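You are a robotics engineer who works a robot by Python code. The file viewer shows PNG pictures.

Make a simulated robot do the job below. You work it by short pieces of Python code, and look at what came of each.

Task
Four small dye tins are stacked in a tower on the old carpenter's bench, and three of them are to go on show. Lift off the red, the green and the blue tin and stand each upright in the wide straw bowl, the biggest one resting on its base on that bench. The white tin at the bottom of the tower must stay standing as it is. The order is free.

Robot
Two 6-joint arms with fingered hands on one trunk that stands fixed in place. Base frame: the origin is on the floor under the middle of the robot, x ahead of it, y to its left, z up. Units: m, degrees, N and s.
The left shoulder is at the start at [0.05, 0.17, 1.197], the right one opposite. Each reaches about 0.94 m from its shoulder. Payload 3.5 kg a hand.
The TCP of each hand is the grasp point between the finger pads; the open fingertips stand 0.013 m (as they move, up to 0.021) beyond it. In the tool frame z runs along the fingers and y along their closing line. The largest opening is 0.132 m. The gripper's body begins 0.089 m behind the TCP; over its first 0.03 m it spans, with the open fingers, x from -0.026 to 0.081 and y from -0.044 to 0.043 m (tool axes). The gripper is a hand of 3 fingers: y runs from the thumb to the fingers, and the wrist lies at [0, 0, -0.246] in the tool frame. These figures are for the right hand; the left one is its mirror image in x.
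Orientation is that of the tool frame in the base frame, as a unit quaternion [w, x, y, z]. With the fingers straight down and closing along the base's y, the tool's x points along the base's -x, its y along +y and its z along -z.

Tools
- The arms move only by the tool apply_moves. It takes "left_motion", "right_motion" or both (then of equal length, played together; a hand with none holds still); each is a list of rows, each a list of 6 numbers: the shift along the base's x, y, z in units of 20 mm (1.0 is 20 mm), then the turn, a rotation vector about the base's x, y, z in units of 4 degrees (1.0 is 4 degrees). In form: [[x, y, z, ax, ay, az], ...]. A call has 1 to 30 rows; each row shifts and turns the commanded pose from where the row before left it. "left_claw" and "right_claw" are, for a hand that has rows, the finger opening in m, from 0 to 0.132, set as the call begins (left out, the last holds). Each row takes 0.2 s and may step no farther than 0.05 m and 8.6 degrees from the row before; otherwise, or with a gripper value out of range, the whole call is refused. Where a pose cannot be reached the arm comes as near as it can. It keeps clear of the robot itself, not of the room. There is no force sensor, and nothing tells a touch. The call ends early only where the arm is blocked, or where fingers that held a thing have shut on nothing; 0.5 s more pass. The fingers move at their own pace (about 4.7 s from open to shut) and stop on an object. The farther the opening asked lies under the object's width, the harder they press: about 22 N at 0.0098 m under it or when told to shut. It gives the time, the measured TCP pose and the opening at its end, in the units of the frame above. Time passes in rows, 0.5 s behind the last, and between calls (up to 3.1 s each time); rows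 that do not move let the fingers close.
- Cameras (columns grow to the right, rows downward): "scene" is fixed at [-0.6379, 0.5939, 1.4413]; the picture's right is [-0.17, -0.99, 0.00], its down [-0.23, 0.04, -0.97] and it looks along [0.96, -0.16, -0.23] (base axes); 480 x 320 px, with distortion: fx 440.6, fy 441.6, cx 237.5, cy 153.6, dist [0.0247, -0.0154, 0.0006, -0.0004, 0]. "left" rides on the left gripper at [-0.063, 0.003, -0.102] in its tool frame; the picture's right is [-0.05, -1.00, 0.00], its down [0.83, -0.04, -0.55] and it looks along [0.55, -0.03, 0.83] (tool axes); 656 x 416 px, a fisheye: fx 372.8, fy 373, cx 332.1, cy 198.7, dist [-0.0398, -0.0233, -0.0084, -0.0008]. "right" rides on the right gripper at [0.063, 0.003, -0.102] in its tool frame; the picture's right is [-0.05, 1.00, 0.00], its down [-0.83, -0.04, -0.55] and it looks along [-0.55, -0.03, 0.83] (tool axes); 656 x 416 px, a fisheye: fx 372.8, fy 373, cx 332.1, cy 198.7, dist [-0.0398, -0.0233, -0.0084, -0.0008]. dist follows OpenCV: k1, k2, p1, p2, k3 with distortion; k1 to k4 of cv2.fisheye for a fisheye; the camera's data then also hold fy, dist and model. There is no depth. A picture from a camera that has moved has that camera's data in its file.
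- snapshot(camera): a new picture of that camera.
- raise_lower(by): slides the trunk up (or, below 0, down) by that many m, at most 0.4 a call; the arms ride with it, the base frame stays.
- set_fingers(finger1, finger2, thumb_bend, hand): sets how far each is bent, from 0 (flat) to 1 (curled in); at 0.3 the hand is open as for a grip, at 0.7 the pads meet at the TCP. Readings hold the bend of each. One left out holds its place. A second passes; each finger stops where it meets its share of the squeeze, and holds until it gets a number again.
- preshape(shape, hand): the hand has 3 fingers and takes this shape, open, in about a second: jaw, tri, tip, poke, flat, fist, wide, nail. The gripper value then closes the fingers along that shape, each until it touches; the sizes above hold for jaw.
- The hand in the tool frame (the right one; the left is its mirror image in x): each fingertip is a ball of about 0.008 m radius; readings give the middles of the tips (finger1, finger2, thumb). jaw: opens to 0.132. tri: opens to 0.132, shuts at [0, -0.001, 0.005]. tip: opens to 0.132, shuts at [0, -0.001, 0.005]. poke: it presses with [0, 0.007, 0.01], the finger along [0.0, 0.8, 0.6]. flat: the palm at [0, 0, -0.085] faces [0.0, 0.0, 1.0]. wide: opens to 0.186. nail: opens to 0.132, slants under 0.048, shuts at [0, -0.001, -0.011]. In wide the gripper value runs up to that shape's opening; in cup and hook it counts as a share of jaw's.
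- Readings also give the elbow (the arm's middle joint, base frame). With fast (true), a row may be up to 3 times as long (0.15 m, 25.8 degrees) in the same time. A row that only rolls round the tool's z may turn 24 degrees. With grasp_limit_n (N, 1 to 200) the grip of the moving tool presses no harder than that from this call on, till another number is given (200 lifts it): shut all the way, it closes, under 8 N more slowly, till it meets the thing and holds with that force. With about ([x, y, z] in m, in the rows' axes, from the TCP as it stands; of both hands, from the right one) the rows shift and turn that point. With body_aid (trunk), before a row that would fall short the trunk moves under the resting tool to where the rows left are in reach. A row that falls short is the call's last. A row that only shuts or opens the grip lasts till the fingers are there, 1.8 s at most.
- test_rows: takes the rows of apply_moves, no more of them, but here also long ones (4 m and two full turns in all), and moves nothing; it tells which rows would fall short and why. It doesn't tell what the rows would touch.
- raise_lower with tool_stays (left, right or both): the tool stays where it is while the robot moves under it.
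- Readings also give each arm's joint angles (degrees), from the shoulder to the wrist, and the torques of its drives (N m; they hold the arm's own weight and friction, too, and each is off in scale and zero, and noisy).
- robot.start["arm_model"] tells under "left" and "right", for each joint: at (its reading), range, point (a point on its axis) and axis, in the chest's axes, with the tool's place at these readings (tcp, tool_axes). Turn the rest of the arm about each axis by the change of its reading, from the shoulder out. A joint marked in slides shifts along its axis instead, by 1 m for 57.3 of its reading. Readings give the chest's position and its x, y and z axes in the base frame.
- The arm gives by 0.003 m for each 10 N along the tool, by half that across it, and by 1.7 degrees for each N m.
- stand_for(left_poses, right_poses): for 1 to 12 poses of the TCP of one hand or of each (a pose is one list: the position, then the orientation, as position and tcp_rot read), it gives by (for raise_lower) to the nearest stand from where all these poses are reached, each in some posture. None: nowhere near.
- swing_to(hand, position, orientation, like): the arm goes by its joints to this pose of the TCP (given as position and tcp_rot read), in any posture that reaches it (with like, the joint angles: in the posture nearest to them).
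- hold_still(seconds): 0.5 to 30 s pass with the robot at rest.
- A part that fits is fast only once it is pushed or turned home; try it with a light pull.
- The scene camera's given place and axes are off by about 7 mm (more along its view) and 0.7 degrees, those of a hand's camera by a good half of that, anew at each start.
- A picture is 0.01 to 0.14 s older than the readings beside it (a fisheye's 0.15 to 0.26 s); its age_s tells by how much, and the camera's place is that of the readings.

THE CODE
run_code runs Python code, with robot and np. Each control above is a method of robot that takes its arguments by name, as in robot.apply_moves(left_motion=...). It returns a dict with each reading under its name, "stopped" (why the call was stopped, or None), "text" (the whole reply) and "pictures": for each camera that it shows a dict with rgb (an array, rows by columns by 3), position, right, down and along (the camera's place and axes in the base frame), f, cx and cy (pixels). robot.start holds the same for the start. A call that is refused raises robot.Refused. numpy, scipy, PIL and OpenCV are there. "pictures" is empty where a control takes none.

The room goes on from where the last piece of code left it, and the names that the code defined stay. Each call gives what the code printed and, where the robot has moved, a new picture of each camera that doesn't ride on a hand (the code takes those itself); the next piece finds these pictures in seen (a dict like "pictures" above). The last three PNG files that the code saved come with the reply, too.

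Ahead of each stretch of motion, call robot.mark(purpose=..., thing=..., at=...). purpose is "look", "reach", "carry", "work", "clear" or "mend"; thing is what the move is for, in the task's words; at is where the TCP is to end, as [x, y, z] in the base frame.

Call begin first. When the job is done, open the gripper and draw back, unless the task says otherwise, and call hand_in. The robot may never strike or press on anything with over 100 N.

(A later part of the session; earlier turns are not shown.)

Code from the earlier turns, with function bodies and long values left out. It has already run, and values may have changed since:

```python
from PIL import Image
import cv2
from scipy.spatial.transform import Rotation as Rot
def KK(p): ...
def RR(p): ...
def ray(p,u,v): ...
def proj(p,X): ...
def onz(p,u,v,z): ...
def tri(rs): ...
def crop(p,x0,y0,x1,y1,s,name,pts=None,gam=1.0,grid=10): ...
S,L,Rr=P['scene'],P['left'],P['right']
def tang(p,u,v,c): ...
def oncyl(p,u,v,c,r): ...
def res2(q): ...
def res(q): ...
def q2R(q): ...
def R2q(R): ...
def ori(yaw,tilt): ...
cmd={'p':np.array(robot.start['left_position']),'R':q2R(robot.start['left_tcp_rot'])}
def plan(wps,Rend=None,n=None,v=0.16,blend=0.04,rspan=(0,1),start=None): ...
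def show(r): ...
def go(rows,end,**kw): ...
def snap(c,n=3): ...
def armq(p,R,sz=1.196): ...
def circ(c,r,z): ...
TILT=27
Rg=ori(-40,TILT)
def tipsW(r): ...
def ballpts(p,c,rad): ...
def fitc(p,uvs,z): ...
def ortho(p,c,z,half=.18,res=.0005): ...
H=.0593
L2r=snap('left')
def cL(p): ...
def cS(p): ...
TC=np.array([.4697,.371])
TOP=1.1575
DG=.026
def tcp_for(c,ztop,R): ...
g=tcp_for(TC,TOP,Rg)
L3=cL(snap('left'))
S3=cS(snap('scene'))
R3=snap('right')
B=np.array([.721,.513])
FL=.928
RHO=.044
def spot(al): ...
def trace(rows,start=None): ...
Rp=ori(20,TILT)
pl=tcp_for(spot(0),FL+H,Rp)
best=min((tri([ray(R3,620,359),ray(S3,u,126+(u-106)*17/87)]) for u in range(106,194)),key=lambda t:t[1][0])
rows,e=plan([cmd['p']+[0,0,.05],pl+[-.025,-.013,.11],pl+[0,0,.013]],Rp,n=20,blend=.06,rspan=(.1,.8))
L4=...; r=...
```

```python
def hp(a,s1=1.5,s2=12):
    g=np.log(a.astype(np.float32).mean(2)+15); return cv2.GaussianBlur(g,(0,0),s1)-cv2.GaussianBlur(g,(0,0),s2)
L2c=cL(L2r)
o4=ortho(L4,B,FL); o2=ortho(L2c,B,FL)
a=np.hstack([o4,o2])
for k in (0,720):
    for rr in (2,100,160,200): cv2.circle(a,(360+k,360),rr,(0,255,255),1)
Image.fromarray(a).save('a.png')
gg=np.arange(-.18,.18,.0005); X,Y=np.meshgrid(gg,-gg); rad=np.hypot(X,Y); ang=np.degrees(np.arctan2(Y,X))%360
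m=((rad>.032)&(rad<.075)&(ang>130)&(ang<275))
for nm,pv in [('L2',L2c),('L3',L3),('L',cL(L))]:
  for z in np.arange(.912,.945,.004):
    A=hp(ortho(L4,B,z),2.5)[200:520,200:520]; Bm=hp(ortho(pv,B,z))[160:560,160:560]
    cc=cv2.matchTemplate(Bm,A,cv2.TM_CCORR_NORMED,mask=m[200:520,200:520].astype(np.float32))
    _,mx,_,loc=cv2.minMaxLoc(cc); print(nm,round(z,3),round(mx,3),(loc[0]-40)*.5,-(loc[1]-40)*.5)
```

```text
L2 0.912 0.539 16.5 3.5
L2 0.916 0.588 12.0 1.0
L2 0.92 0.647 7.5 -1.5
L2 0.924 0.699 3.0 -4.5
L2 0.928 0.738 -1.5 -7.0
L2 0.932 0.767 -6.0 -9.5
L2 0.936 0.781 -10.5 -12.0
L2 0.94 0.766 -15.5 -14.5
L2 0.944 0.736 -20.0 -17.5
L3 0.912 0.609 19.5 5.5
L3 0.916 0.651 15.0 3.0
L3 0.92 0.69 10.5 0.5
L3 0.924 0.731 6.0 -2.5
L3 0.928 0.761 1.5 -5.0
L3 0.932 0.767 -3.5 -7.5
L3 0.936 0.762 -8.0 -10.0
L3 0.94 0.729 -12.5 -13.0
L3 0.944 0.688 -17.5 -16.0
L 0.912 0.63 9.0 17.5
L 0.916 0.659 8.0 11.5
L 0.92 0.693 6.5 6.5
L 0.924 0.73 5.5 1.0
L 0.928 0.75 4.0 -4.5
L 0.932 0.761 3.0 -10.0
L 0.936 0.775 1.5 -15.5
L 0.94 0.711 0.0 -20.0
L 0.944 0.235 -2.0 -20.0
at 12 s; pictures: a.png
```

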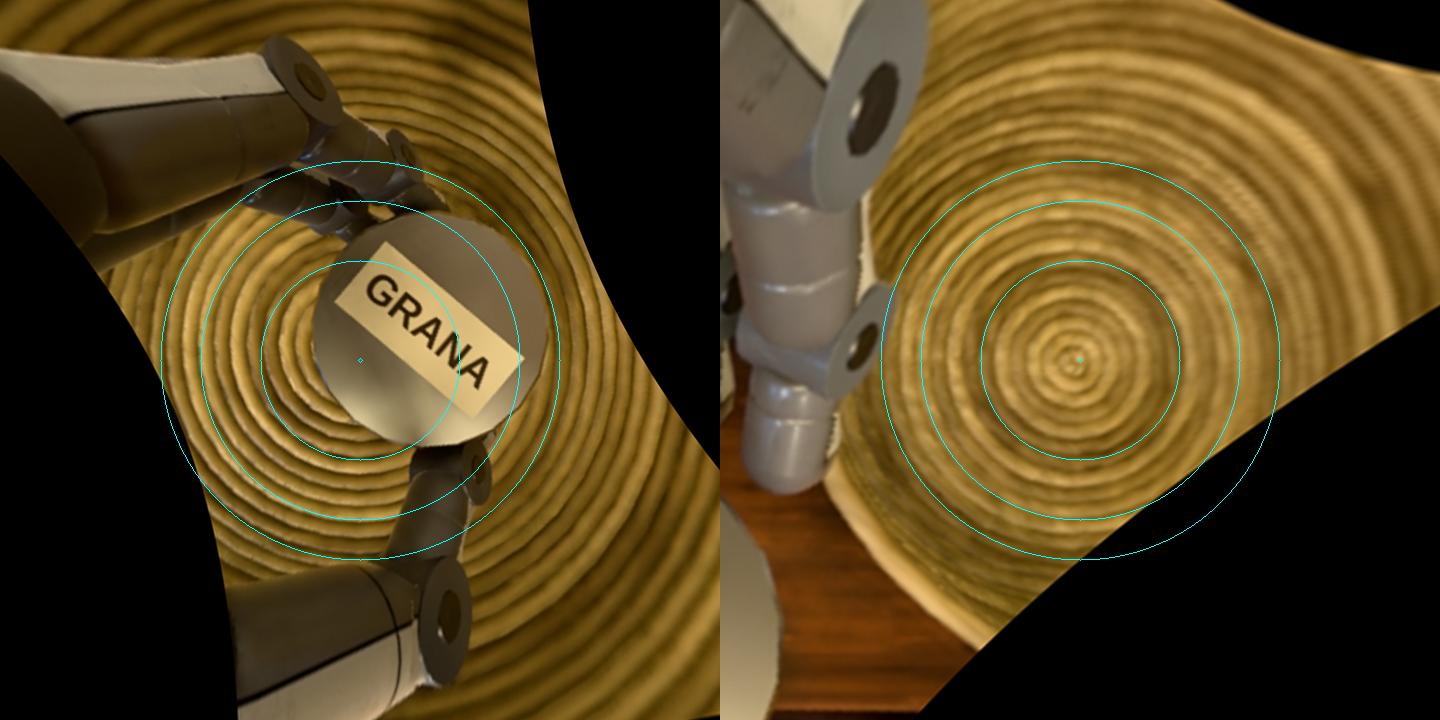

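```python
B=np.array([.720,.5155]); pl=tcp_for(spot(0),FL+H,Rp)
rows,e=plan([pl],Rp,n=4)
robot.mark(purpose='carry',thing='red tin',at=pl.tolist())
r=go(rows,e); r5=r
L5=cL(snap('left'))
def affine(pa,pb,mask):
    ga=cv2.cvtColor(pa['rgb'],cv2.COLOR_RGB2GRAY).astype(np.float32); gb=cv2.cvtColor(pb['rgb'],cv2.COLOR_RGB2GRAY).astype(np.float32)
    W=np.eye(2,3,dtype=np.float32)
    cc,W=cv2.findTransformECC(ga,gb,W,cv2.MOTION_AFFINE,(3,200,1e-6),mask,5)
    return round(cc,3),np.round(W[:,:2],4).tolist(),np.round(W@[333,180,1]-[333,180],2)
lm=np.zeros((416,656),np.uint8); cv2.circle(lm,(333,180),112,255,-1)
print(affine(L4,L5,lm))
crop(L5,0,0,656,416,2,'a.png',grid=40)
```

```text
stopped None
time 13.0
left_position [0.757, 0.5348, 0.967]
left_tcp_rot [0.23, -0.169, 0.958, 0.04]
left_grip_width 0.0559
left_bend [0.54, 0.54, 0.52]
left_fingertips [[-0.0121, 0.0344, 0.0048], [0.0119, 0.0347, 0.0051], [0.0002, -0.0391, 0.004]]
left_joint angles [28.5, 89.3, 0.0, 15.0, 4.4, -62.6, 80.3]
left_joint torques [-0.39, 16.11, 0.09, -0.43, 0.13, 0.49, -0.28]
chest position [0.0025, -0.0001, 1.1946]
err [-0.     -0.      0.0012] [-0.06 -0.01 -0.01]
(0.999, [[1.000499963760376, 0.0008999999845400453], [0.0, 1.0002000331878662]], array([-0.,  0.]))
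at 13 s; pictures: scene, a.png
```

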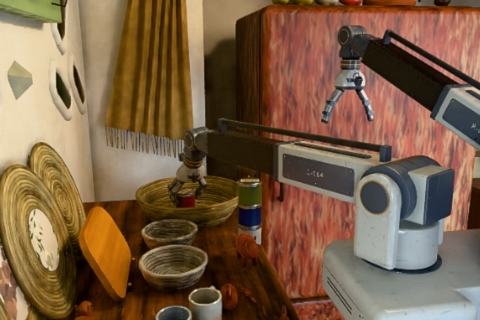

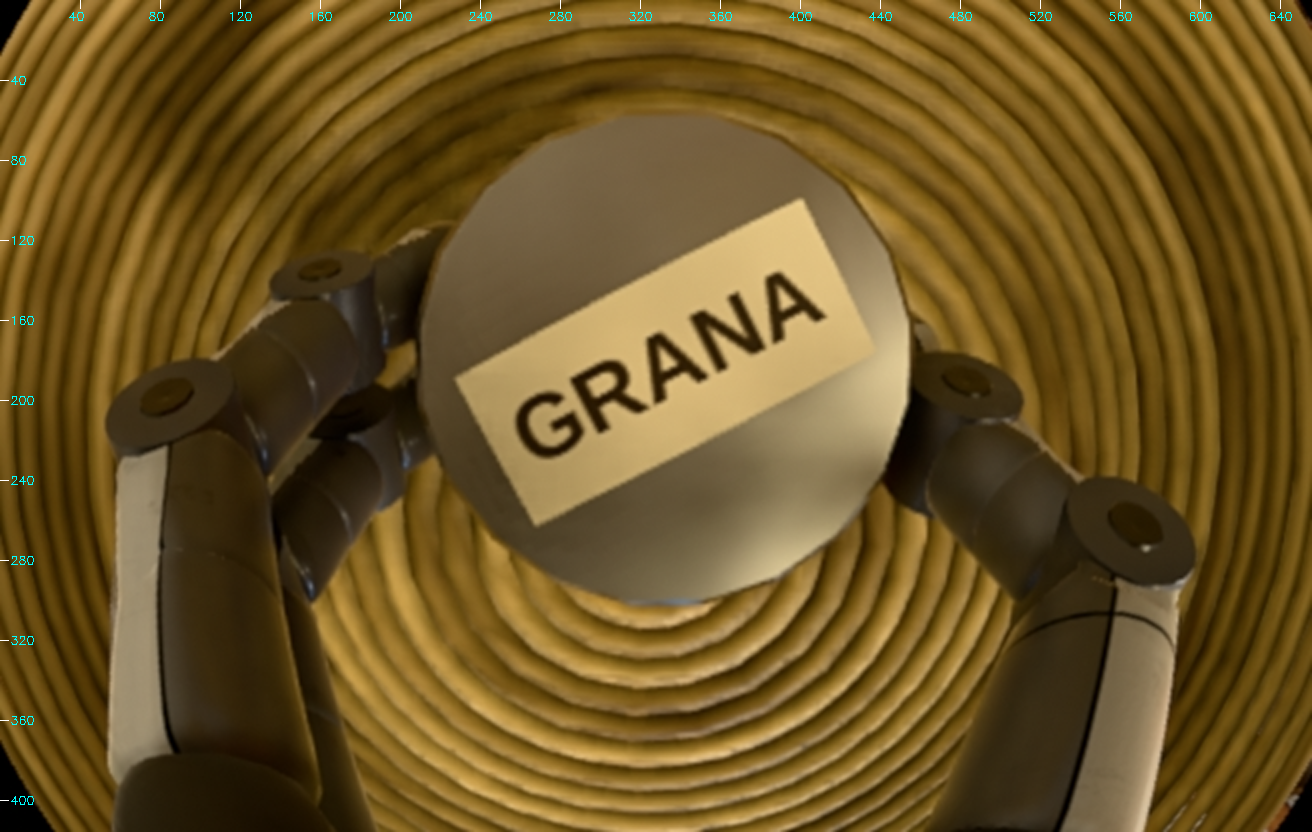

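```python
rows,e=plan([pl-[0,0,.003]],Rp,n=1)
robot.mark(purpose='carry',thing='red tin',at=e['p'].tolist())
r=go(rows,e)
L6=cL(snap('left')); print(affine(L4,L6,lm))
print([robot.snapshot(camera='left').get('left_joint torques') for i in range(3)])
```

```text
stopped None
time 13.5
left_position [0.7559, 0.5346, 0.9643]
left_tcp_rot [0.231, -0.168, 0.958, 0.04]
left_grip_width 0.0559
left_bend [0.54, 0.54, 0.52]
left_fingertips [[-0.0121, 0.0344, 0.0048], [0.0119, 0.0347, 0.0051], [0.0002, -0.0391, 0.004]]
left_joint angles [28.5, 89.1, 0.0, 15.1, 4.4, -62.4, 80.3]
left_joint torques [-0.86, 14.64, -0.09, -1.24, -0.01, 0.31, -0.13]
chest position [0.0025, -0.0001, 1.1946]
err [-0.0011 -0.0002  0.0015] [-0.02 -0.12 -0.12]
(0.999, [[1.000499963760376, 0.0007999999797903001], [-0.0, 1.0002000331878662]], array([0.  , 0.01]))
[None, None, None]
at 14 s; pictures: scene
```

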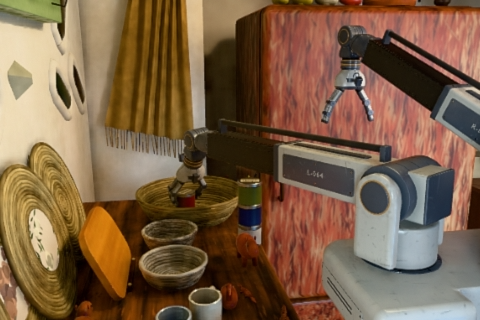

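```python
robot.mark(purpose='clear',thing='red tin',at=cmd['p'].tolist())
r=go([[0]*6],dict(cmd),left_claw=0.085)
L7=cL(snap('left')); print(affine(L4,L7,lm))
crop(L7,0,0,656,416,2,'a.png',grid=40)
g=tcp_for(TC,TOP-H,Rg)+Rg.apply([0,.001,0])
rows,e=plan([cmd['p']+[0,0,.09],g+[.10,.055,.07],g+[0,0,.07],g],Rg,n=22,blend=.05,rspan=(.15,.8))
trace(rows);print(robot.test_rows(left_motion=rows)['text'])
```

```text
stopped None
time 14.9
left_position [0.7566, 0.5345, 0.9622]
left_tcp_rot [0.23, -0.168, 0.958, 0.039]
left_grip_width 0.0832
left_bend [0.44, 0.44, 0.45]
left_fingertips [[-0.012, 0.0499, 0.0049], [0.0115, 0.0503, 0.0053], [-0.0001, -0.0512, 0.0042]]
left_joint angles [28.5, 89.0, 0.0, 15.1, 4.4, -62.3, 80.3]
left_joint torques [-0.09, 15.88, -0.21, -1.28, 0.03, 0.28, -0.18]
chest position [0.0025, -0.0001, 1.1946]
err [-0.0004 -0.0003 -0.0006] [-0.15 -0.03 -0.14]
(0.996, [[1.0133999586105347, -0.0013000000035390258], [0.00139999995008111, 1.0161999464035034]], array([ 2.  , -0.08]))
[0.757 0.535 0.968] [ 0.684 -0.726 62.604] 0.0
[0.757 0.535 0.978] [ 0.684  0.07  63.398] 0.0
[0.757 0.535 0.991] [ 0.684  1.203 64.527] 0.0
[0.757 0.535 1.009] [ 0.685  2.652 65.972] 0.0
[0.754 0.533 1.029] [ 0.683  4.384 67.7  ] 0.0
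[0.745 0.528 1.05 ] [ 0.675  6.228 69.895] 3.5
[0.727 0.518 1.067] [ 0.66   7.86  72.274] 5.1
[0.704 0.505 1.079] [ 0.639  9.215 74.733] 5.5
[0.679 0.491 1.091] [ 0.619 10.669 77.663] 5.9
[0.654 0.476 1.104] [ 0.6   12.256 81.076] 6.1
[0.628 0.462 1.117] [ 0.582 13.95  84.896] 6.2
[0.602 0.447 1.13 ] [ 0.565 15.71  89.001] 6.2
[0.575 0.432 1.14 ] [ 0.549 17.259 93.05 ] 6.1
[0.549 0.418 1.145] [ 0.532 18.45  96.821] 5.9
[0.524 0.404 1.147] [  0.515  19.263 100.207] 5.5
[0.5   0.391 1.146] [  0.497  19.893 102.774] 4.0
[0.481 0.38  1.139] [  0.473  19.98  103.071] 0.0
[0.47  0.374 1.122] [  0.457  18.57  101.945] 0.0
[0.469 0.373 1.105] [  0.45   16.553 100.165] 0.0
[0.469 0.373 1.092] [ 0.447 14.889 98.682] 0.0
[0.469 0.373 1.082] [ 0.444 13.703 97.623] 0.0
[0.469 0.373 1.077] [ 0.443 13.026 97.019] 0.0
every row is in reach
left fingertips at the last pose, as now bent (base frame): [[0.51, 0.403, 1.079], [0.494, 0.417, 1.068], [0.437, 0.333, 1.074]]
at 15 s; pictures: scene, a.png
```

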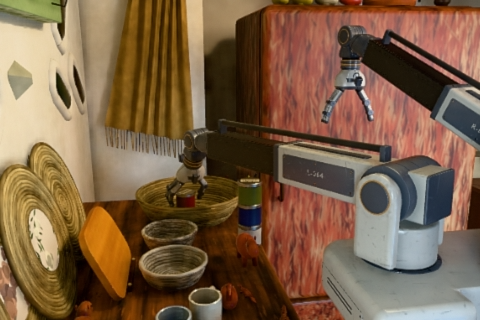

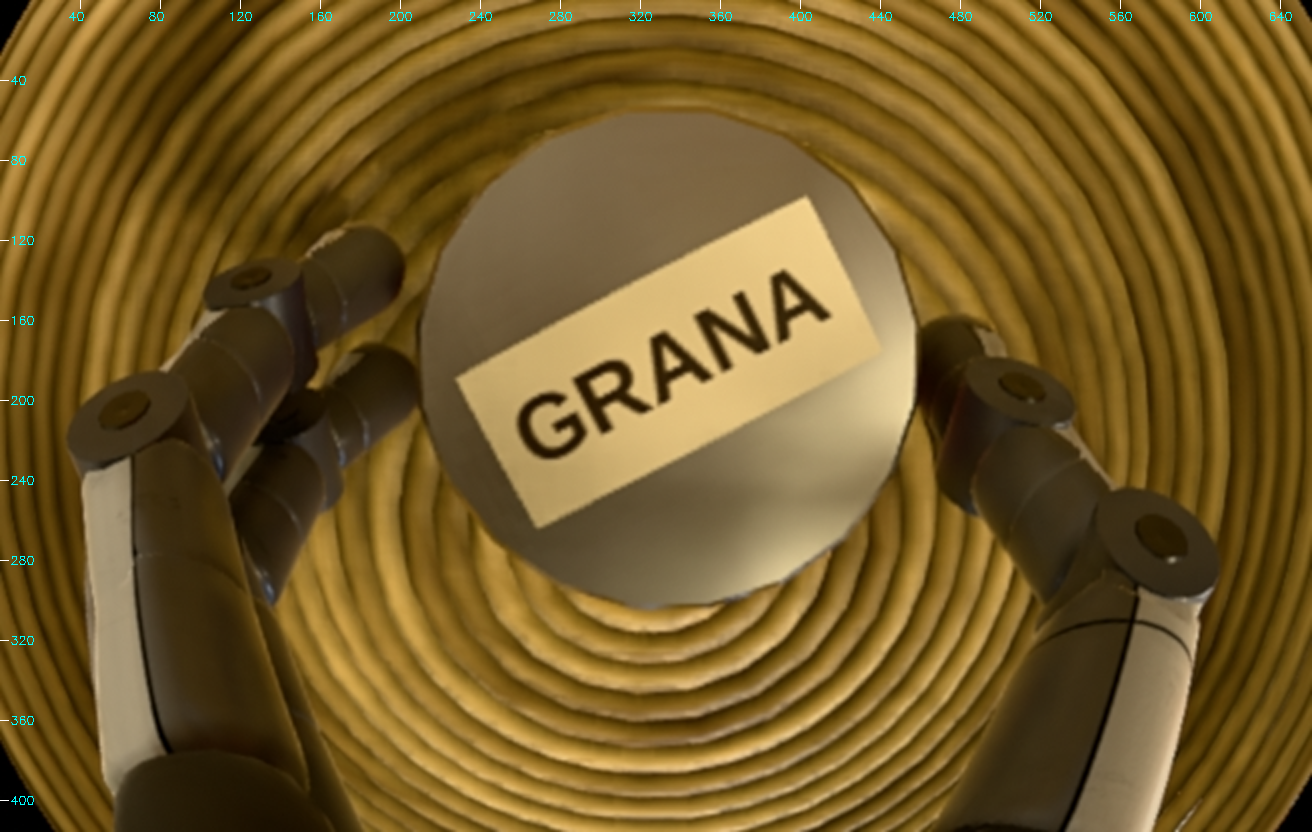

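```python
FL=.9267; red_xy=spot(0)+Rp.apply([0,-.0012,0])[:2]
robot.mark(purpose='reach',thing='green tin',at=g.tolist())
r=go(rows,e,left_claw=0.088)
L8=cL(snap('left')); S8=cS(snap('scene'))
crop(L8,0,0,656,416,2,'a.png',grid=40,pts=proj(L8,np.vstack([circ(TC,.033,TOP-H),circ(red_xy,.033,FL+H)[::3]])))
crop(S8,130,110,290,250,7,'c.png')
```

```text
stopped None
time 19.6
left_position [0.4677, 0.3726, 1.0783]
left_tcp_rot [0.221, 0.331, 0.914, -0.078]
left_grip_width 0.0867
left_bend [0.43, 0.43, 0.44]
left_fingertips [[-0.0118, 0.0524, 0.0059], [0.0116, 0.0517, 0.0053], [-0.0005, -0.0527, 0.0039]]
left_joint angles [39.6, 103.4, 0.0, 1.2, 26.7, -96.9, 15.4]
left_joint torques [-0.2, 9.29, 0.04, 4.98, 0.42, 0.1, -0.19]
chest position [0.0021, -0.0002, 1.1946]
err [-0.0009 -0.0006  0.0016] [ 0.09 -0.22  0.24]
at 20 s; pictures: scene, a.png, c.png
```

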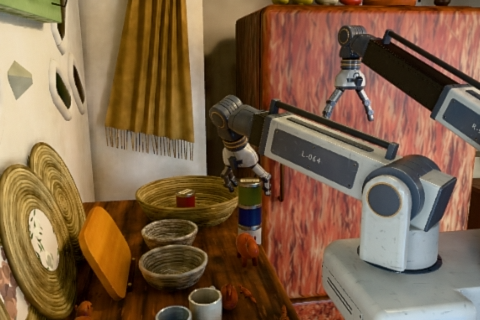

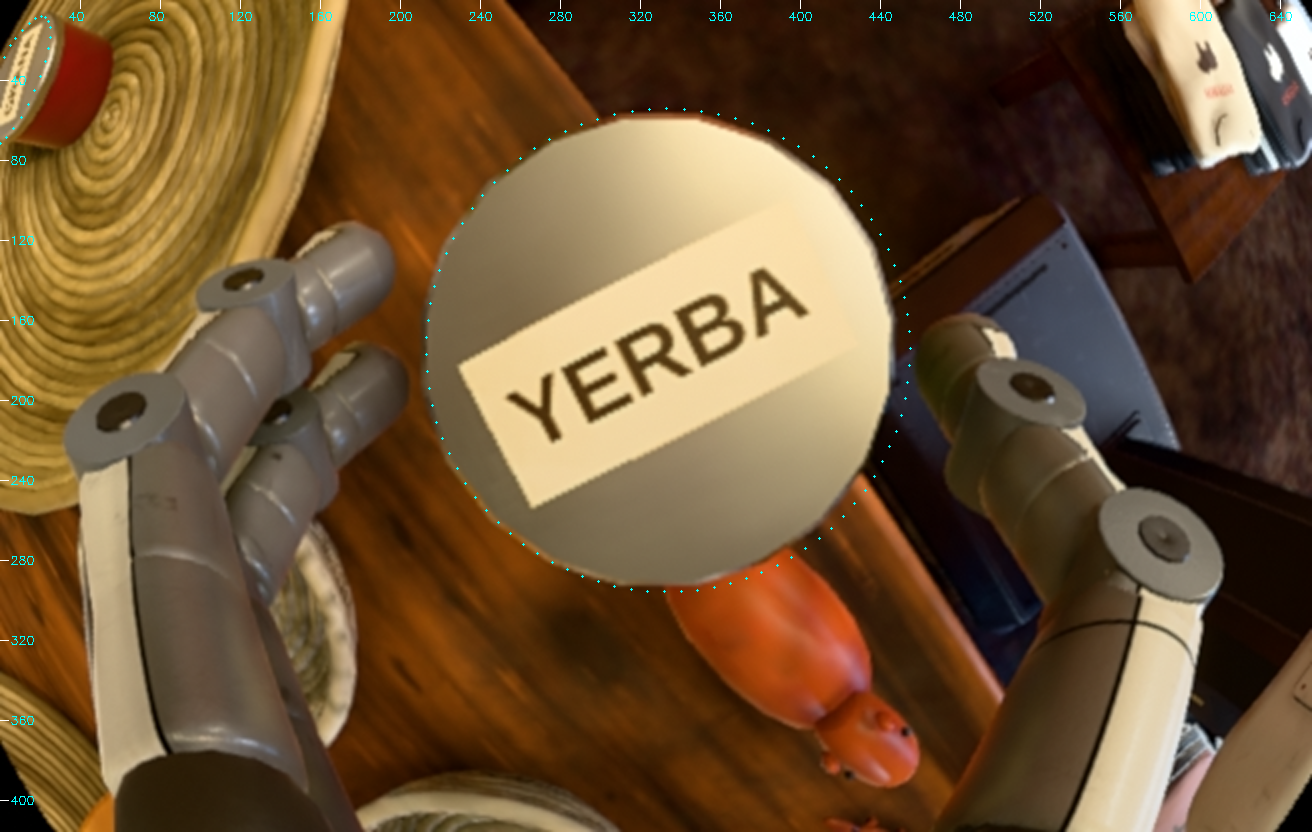

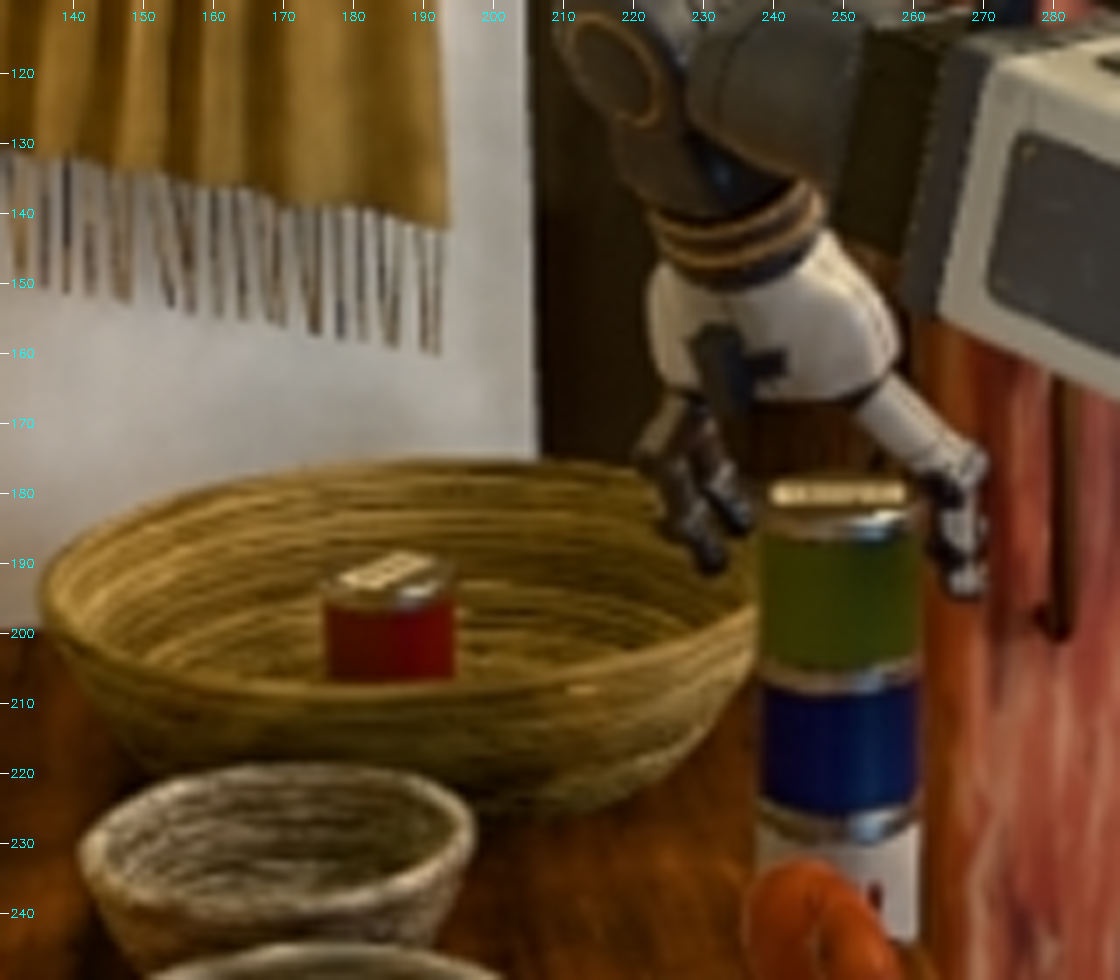

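```python
rows,e=plan([g-[0,0,.002]],Rg,n=1)
robot.mark(purpose='reach',thing='green tin',at=e['p'].tolist())
r=go(rows+[[0]*6]*5,e,left_claw=0.045,grasp_limit_n=15)
L9=cL(snap('left')); S9=cS(snap('scene'))
crop(L9,0,0,656,416,2,'a.png',grid=40,pts=proj(L3,circ(TC,.033,TOP)))
crop(S9,215,150,300,260,9,'c.png')
Rp2=ori(48,TILT); RHO=.045; pl2=tcp_for(spot(-120),FL+H,Rp2)+Rp2.apply([0,.001,0]); print(pl2)
rows,e=plan([cmd['p']+[0,0,.055],pl2+[-.012,-.008,.125],pl2-[0,0,.001]],Rp2,n=21,blend=.06,rspan=(.08,.8))
trace(rows);print(robot.test_rows(left_motion=rows)['text'])
print(np.linalg.norm((pl2+Rp2.apply([[-.012,.052,.005],[.012,.052,.005],[0,-.053,.004]]))[:,:2]-red_xy,axis=1),np.linalg.norm(spot(-120)-red_xy))
```

```text
stopped None
time 21.0
left_position [0.4686, 0.3724, 1.0762]
left_tcp_rot [0.22, 0.332, 0.914, -0.077]
left_grip_width 0.0567
left_bend [0.54, 0.54, 0.52]
left_fingertips [[-0.012, 0.0351, 0.0054], [0.0117, 0.0341, 0.0044], [0.0003, -0.0383, 0.004]]
left_joint angles [39.5, 103.2, 0.0, 1.2, 26.7, -96.7, 15.3]
left_joint torques [-0.3, 9.73, 0.04, 4.61, 0.51, 0.07, -0.22]
chest position [0.0021, -0.0002, 1.1946]
err [-0.     -0.0008  0.0015] [ 0.26 -0.16  0.15]
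[0.71553972 0.46953595 0.96445503]
[0.469 0.373 1.079] [ 0.444 13.377 97.333] 0.0
[0.469 0.373 1.088] [ 0.446 14.449 98.289] 0.0
[0.469 0.373 1.1  ] [ 0.449 15.96  99.637] 0.0
[0.473 0.375 1.115] [ 0.452 17.749 99.901] 2.7
[0.489 0.381 1.122] [ 0.46  18.387 97.613] 5.7
[0.509 0.388 1.122] [ 0.468 18.073 94.143] 6.6
[0.531 0.397 1.119] [ 0.478 17.296 90.129] 7.3
[0.555 0.406 1.115] [ 0.49  16.366 86.077] 7.9
[0.581 0.415 1.11 ] [ 0.505 15.364 82.318] 8.3
[0.607 0.425 1.106] [ 0.523 14.314 79.122] 8.5
[0.633 0.435 1.102] [ 0.544 13.251 76.712] 8.6
[0.659 0.445 1.096] [ 0.568 12.147 75.147] 8.5
[0.682 0.454 1.085] [ 0.592 10.557 73.943] 8.3
[0.698 0.46  1.067] [ 0.61   8.462 72.946] 7.9
[0.707 0.464 1.044] [ 0.622  6.248 72.35 ] 7.3
[0.71  0.466 1.023] [ 0.623  4.261 70.492] 0.4
[0.712 0.467 1.004] [ 0.624  2.535 68.801] 0.0
[0.713 0.468 0.989] [ 0.626  1.104 67.398] 0.0
[0.714 0.469 0.977] [ 6.2700e-01 -8.0000e-03  6.6309e+01] 0.0
[0.715 0.469 0.968] [ 0.628 -0.785 65.549] 0.0
[0.716 0.47  0.963] [ 0.629 -1.218 65.125] 0.0
every row is in reach
left fingertips at the last pose, as now bent (base frame): [[0.698, 0.502, 0.965], [0.684, 0.487, 0.954], [0.745, 0.445, 0.961]]
[0.07676889 0.09549851 0.09912157] 0.07635210272261041
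at 21 s; pictures: scene, a.png, c.png
```

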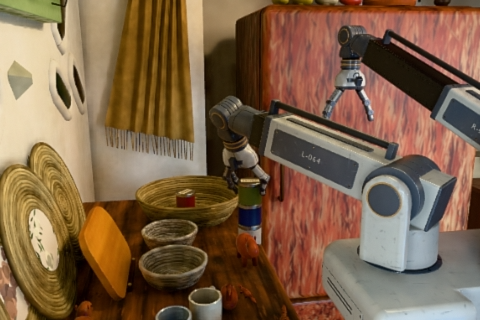

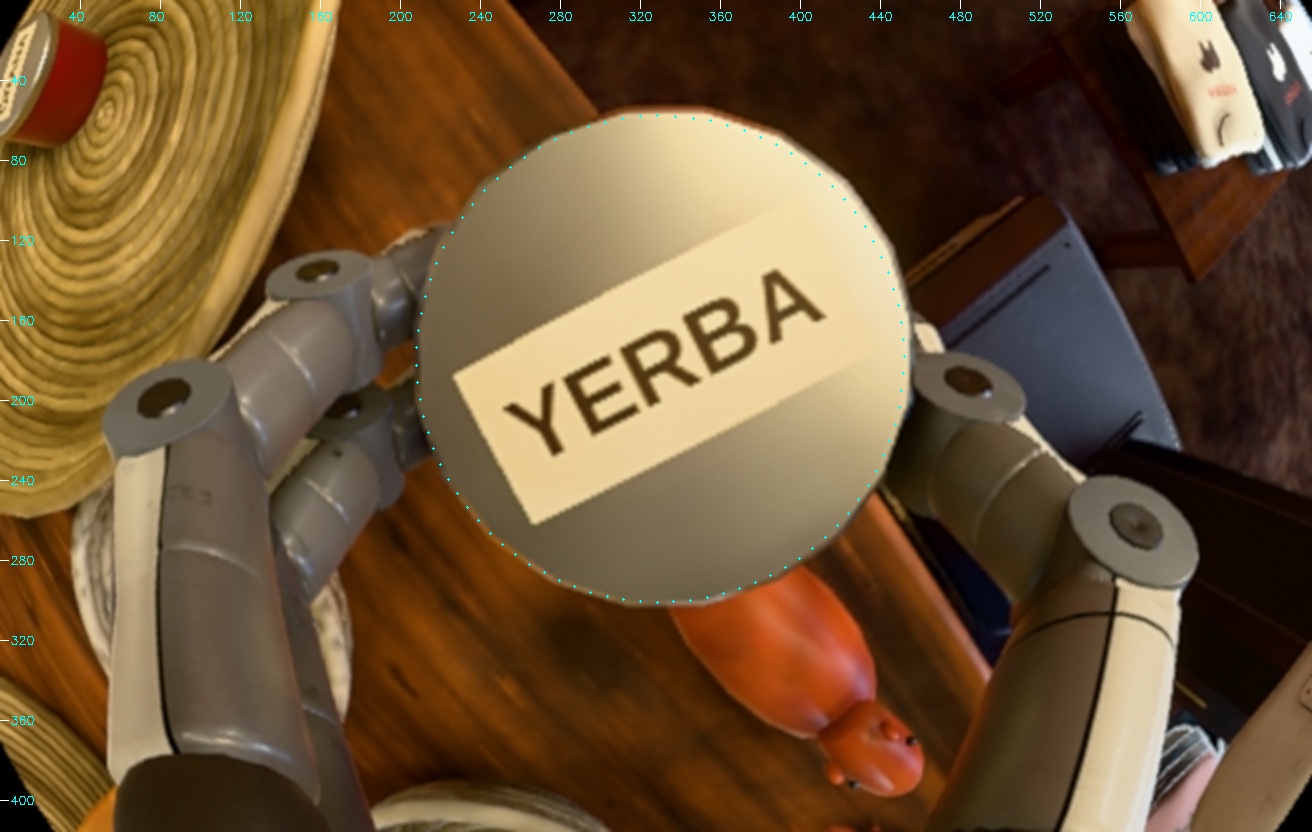

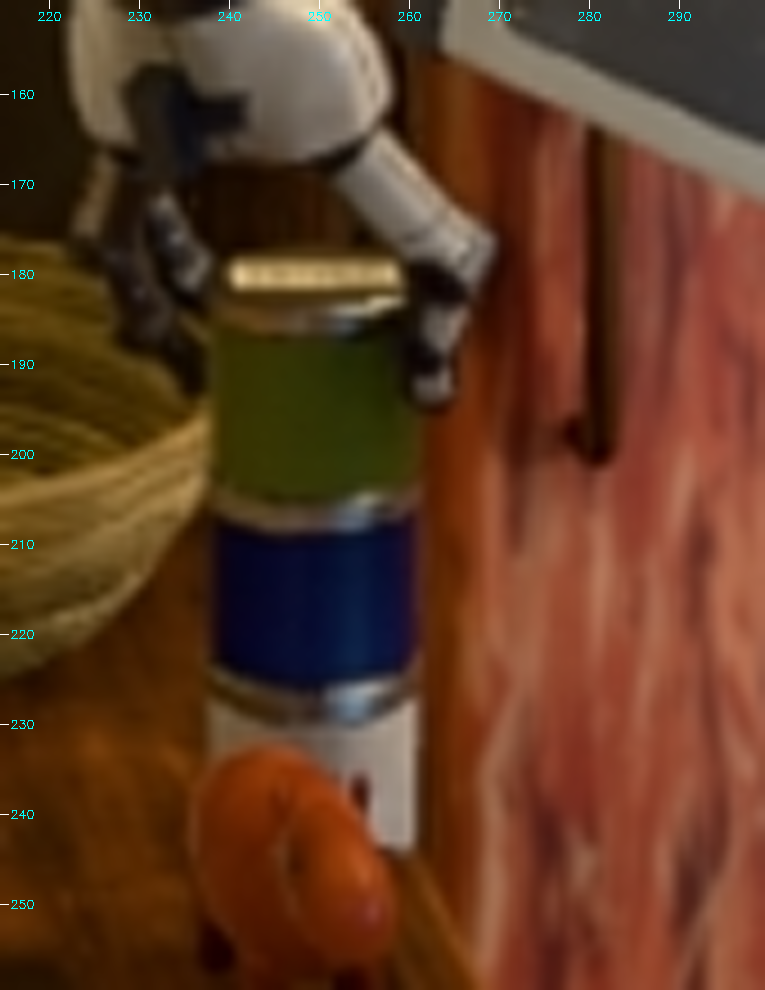

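```python
Rp2=ori(36,TILT); pl2=tcp_for(spot(-120),FL+H,Rp2)+Rp2.apply([0,.001,0])
print(np.linalg.norm((pl2+Rp2.apply([[-.012,.052,.005],[.012,.052,.005],[0,-.053,.004]]))[:,:2]-red_xy,axis=1))
rows,e=plan([cmd['p']+[0,0,.055],pl2+[-.010,-.008,.125],pl2-[0,0,.001]],Rp2,n=21,blend=.06,rspan=(.08,.8))
t=robot.test_rows(left_motion=rows)['text'];print(t)
if t.startswith('every'):
    robot.mark(purpose='carry',thing='green tin',at=e['p'].tolist())
    r=go(rows,e)
    L10=cL(snap('left')); S10=cS(snap('scene'))
    crop(L10,0,0,656,416,2,'a.png',grid=40,pts=proj(L3,circ(TC,.033,TOP)))
    crop(S10,130,110,290,250,7,'c.png')
```

```text
[0.06592112 0.08600609 0.10689203]
every row is in reach
left fingertips at the last pose, as now bent (base frame): [[0.705, 0.506, 0.965], [0.688, 0.493, 0.954], [0.739, 0.44, 0.961]]
stopped None
time 25.5
left_position [0.7147, 0.4699, 0.9639]
left_tcp_rot [0.221, -0.3, 0.925, 0.074]
left_grip_width 0.0558
left_bend [0.54, 0.54, 0.52]
left_fingertips [[-0.012, 0.0351, 0.0054], [0.0117, 0.0341, 0.0044], [0.0003, -0.0383, 0.004]]
left_joint angles [22.1, 89.0, 0.0, 11.5, -7.2, -62.9, 105.6]
left_joint torques [-0.67, 14.32, 0.2, -1.46, -0.1, 0.2, -0.12]
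chest position [0.0024, -0.0002, 1.1946]
err [-0.0007 -0.0001  0.0004] [ 0.17  0.18 -0.  ]
at 26 s; pictures: scene, a.png, c.png
```

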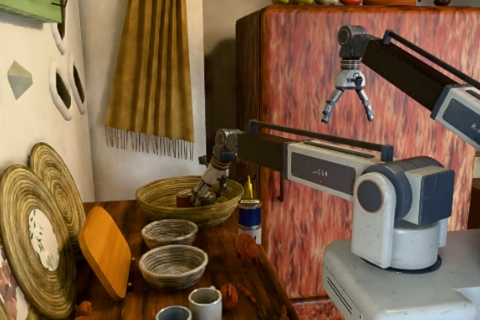

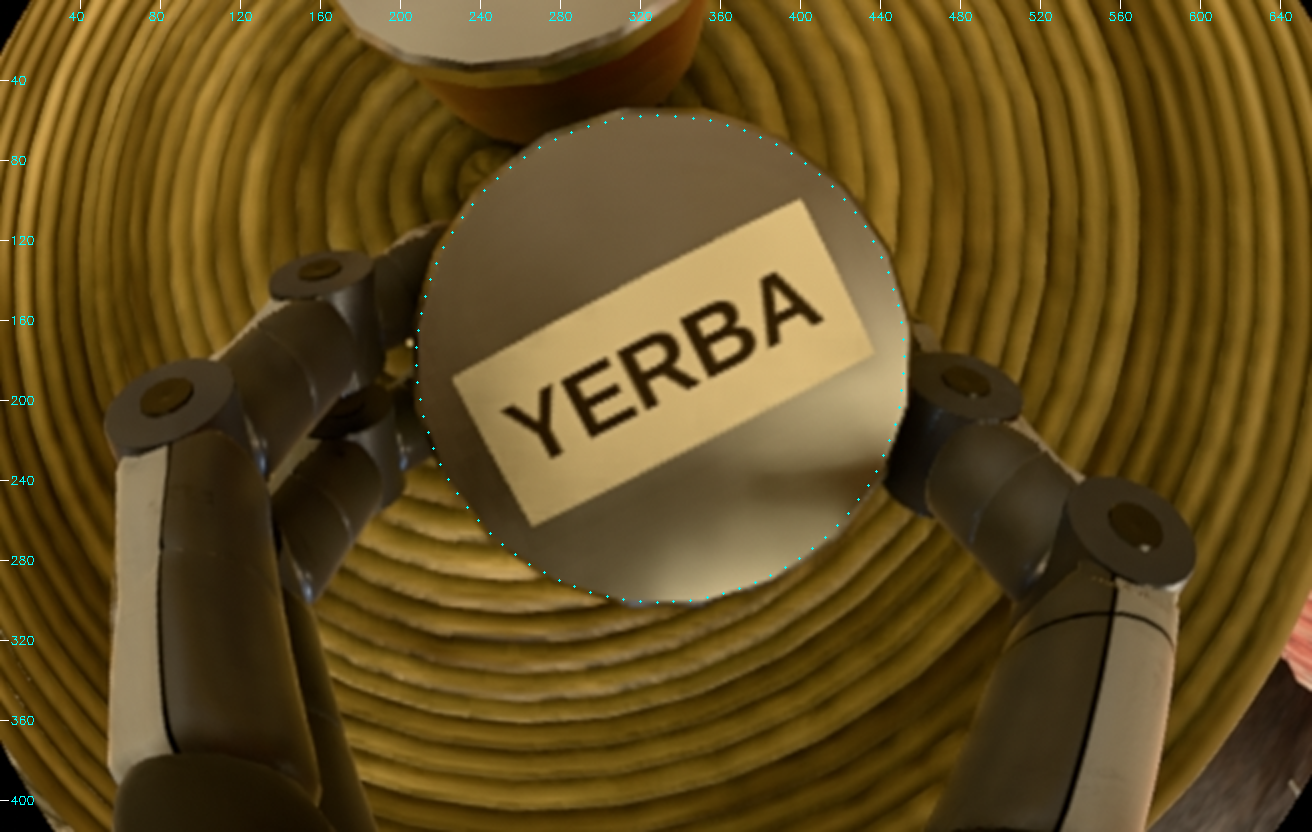

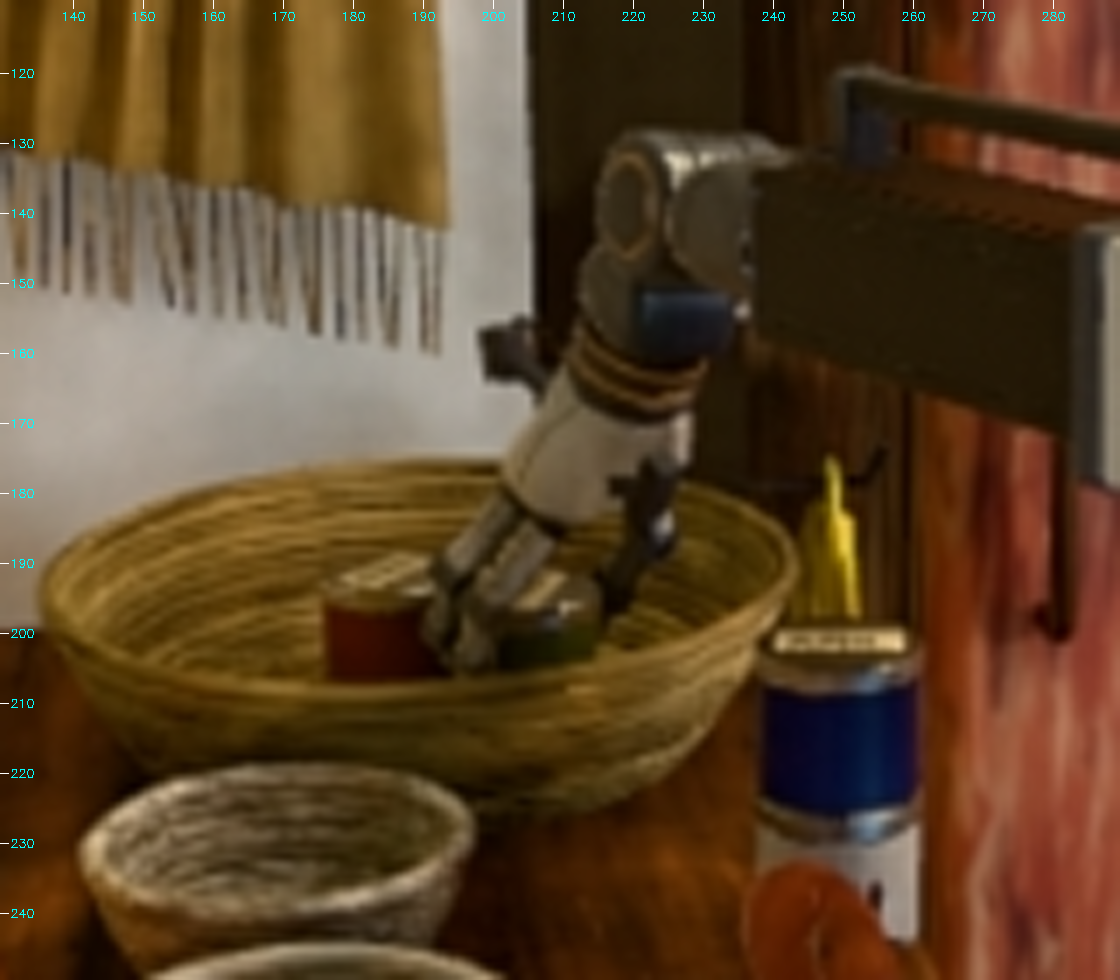

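```python
robot.mark(purpose='clear',thing='green tin',at=cmd['p'].tolist())
r=go([[0]*6],dict(cmd),left_claw=0.085)
L11=cL(snap('left')); print(affine(L10,L11,lm))
crop(L11,0,0,656,416,2,'a.png',grid=40)
print('bowl centre',onz(L10,246,88,FL))
green_xy=spot(-120)
g=tcp_for(TC,TOP-2*H-.003,Rg)+Rg.apply([0,.0015,0])
rows,e=plan([cmd['p']+[0,0,.10],g+[0,0,.075],g],Rg,n=20,blend=.05,rspan=(.15,.82))
trace(rows);print(robot.test_rows(left_motion=rows)['text'])
```

```text
stopped None
time 26.9
left_position [0.7147, 0.4695, 0.964]
left_tcp_rot [0.221, -0.3, 0.925, 0.074]
left_grip_width 0.0835
left_bend [0.44, 0.44, 0.45]
left_fingertips [[-0.0124, 0.0503, 0.0048], [0.0111, 0.0498, 0.0053], [-0.0007, -0.0512, 0.0044]]
left_joint angles [22.1, 89.0, 0.0, 11.4, -7.1, -62.9, 105.6]
left_joint torques [-0.33, 14.04, 0.18, -1.44, -0.13, 0.31, -0.12]
chest position [0.0024, -0.0002, 1.1946]
err [-0.0007 -0.0005  0.0005] [ 0.17  0.18 -0.  ]
(0.996, [[0.9997000098228455, -0.0003000000142492354], [0.0015999999595806003, 1.0054999589920044]], array([ 2.13, -1.45]))
bowl centre [0.72217977 0.52125503 0.9267    ]
[0.715 0.47  0.969] [ 0.62  -0.756 63.076] 0.0
[0.715 0.47  0.978] [ 0.62   0.109 63.935] 0.0
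[0.715 0.47  0.991] [ 0.62   1.347 65.165] 0.0
[0.715 0.47  1.009] [ 0.621  2.934 66.74 ] 0.0
[0.714 0.469 1.029] [ 0.62   4.838 68.457] 1.4
[0.705 0.466 1.05 ] [ 0.611  6.921 69.997] 6.6
[0.685 0.458 1.065] [ 0.592  8.543 71.627] 7.3
[0.659 0.448 1.069] [ 0.568  9.378 73.186] 7.8
[0.632 0.437 1.072] [ 0.545 10.083 75.425] 8.2
[0.604 0.427 1.075] [ 0.524 10.81  78.478] 8.4
[0.576 0.416 1.078] [ 0.506 11.536 82.192] 8.4
[0.549 0.405 1.081] [ 0.491 12.243 86.333] 8.2
[0.523 0.395 1.084] [ 0.478 12.915 90.637] 7.8
[0.499 0.385 1.085] [ 0.467 13.366 94.698] 7.3
[0.479 0.377 1.077] [ 0.453 12.79  96.628] 4.6
[0.47  0.374 1.059] [ 0.44  10.813 95.035] 0.0
[0.469 0.374 1.042] [ 0.437  8.619 93.085] 0.0
[0.469 0.374 1.029] [ 0.435  6.873 91.524] 0.0
[0.469 0.374 1.02 ] [ 0.434  5.646 90.426] 0.0
[0.469 0.374 1.014] [ 0.434  4.966 89.818] 0.0
every row is in reach
left fingertips at the last pose, as now bent (base frame): [[0.511, 0.403, 1.016], [0.494, 0.417, 1.005], [0.437, 0.333, 1.011]]
at 27 s; pictures: scene, a.png
```

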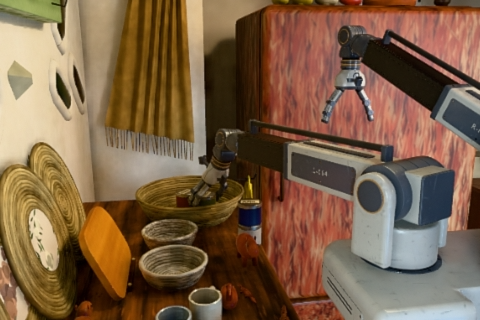

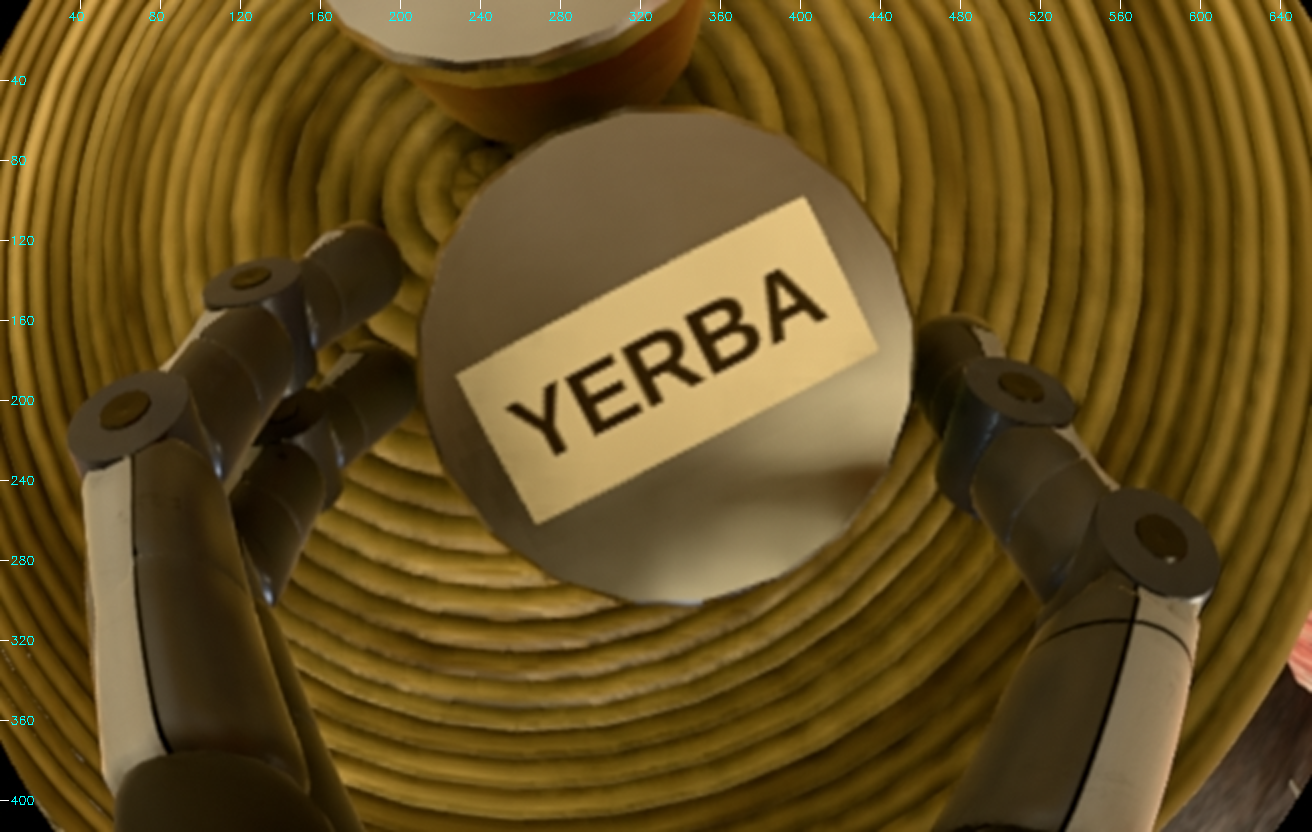

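```python
robot.mark(purpose='reach',thing='blue tin',at=g.tolist())
r=go(rows,e,left_claw=0.088)
L12=cL(snap('left')); S12=cS(snap('scene'))
crop(L12,0,0,656,416,2,'a.png',grid=40,pts=proj(L3,circ(TC,.033,TOP)))
crop(S12,130,130,290,270,7,'c.png')
```

```text
stopped None
time 31.5
left_position [0.4686, 0.3732, 1.0157]
left_tcp_rot [0.219, 0.331, 0.914, -0.08]
left_grip_width 0.087
left_bend [0.43, 0.43, 0.44]
left_fingertips [[-0.0124, 0.0516, 0.0052], [0.0118, 0.0515, 0.0046], [-0.0001, -0.053, 0.0047]]
left_joint angles [39.6, 95.3, 0.0, 0.7, 26.5, -89.9, 11.7]
left_joint torques [-0.12, 9.11, -0.28, 1.75, 0.42, -0.04, -0.22]
chest position [0.0021, -0.0002, 1.1946]
err [-0.0003 -0.0004  0.0013] [-0.04  0.07  0.17]
at 32 s; pictures: scene, a.png, c.png
```

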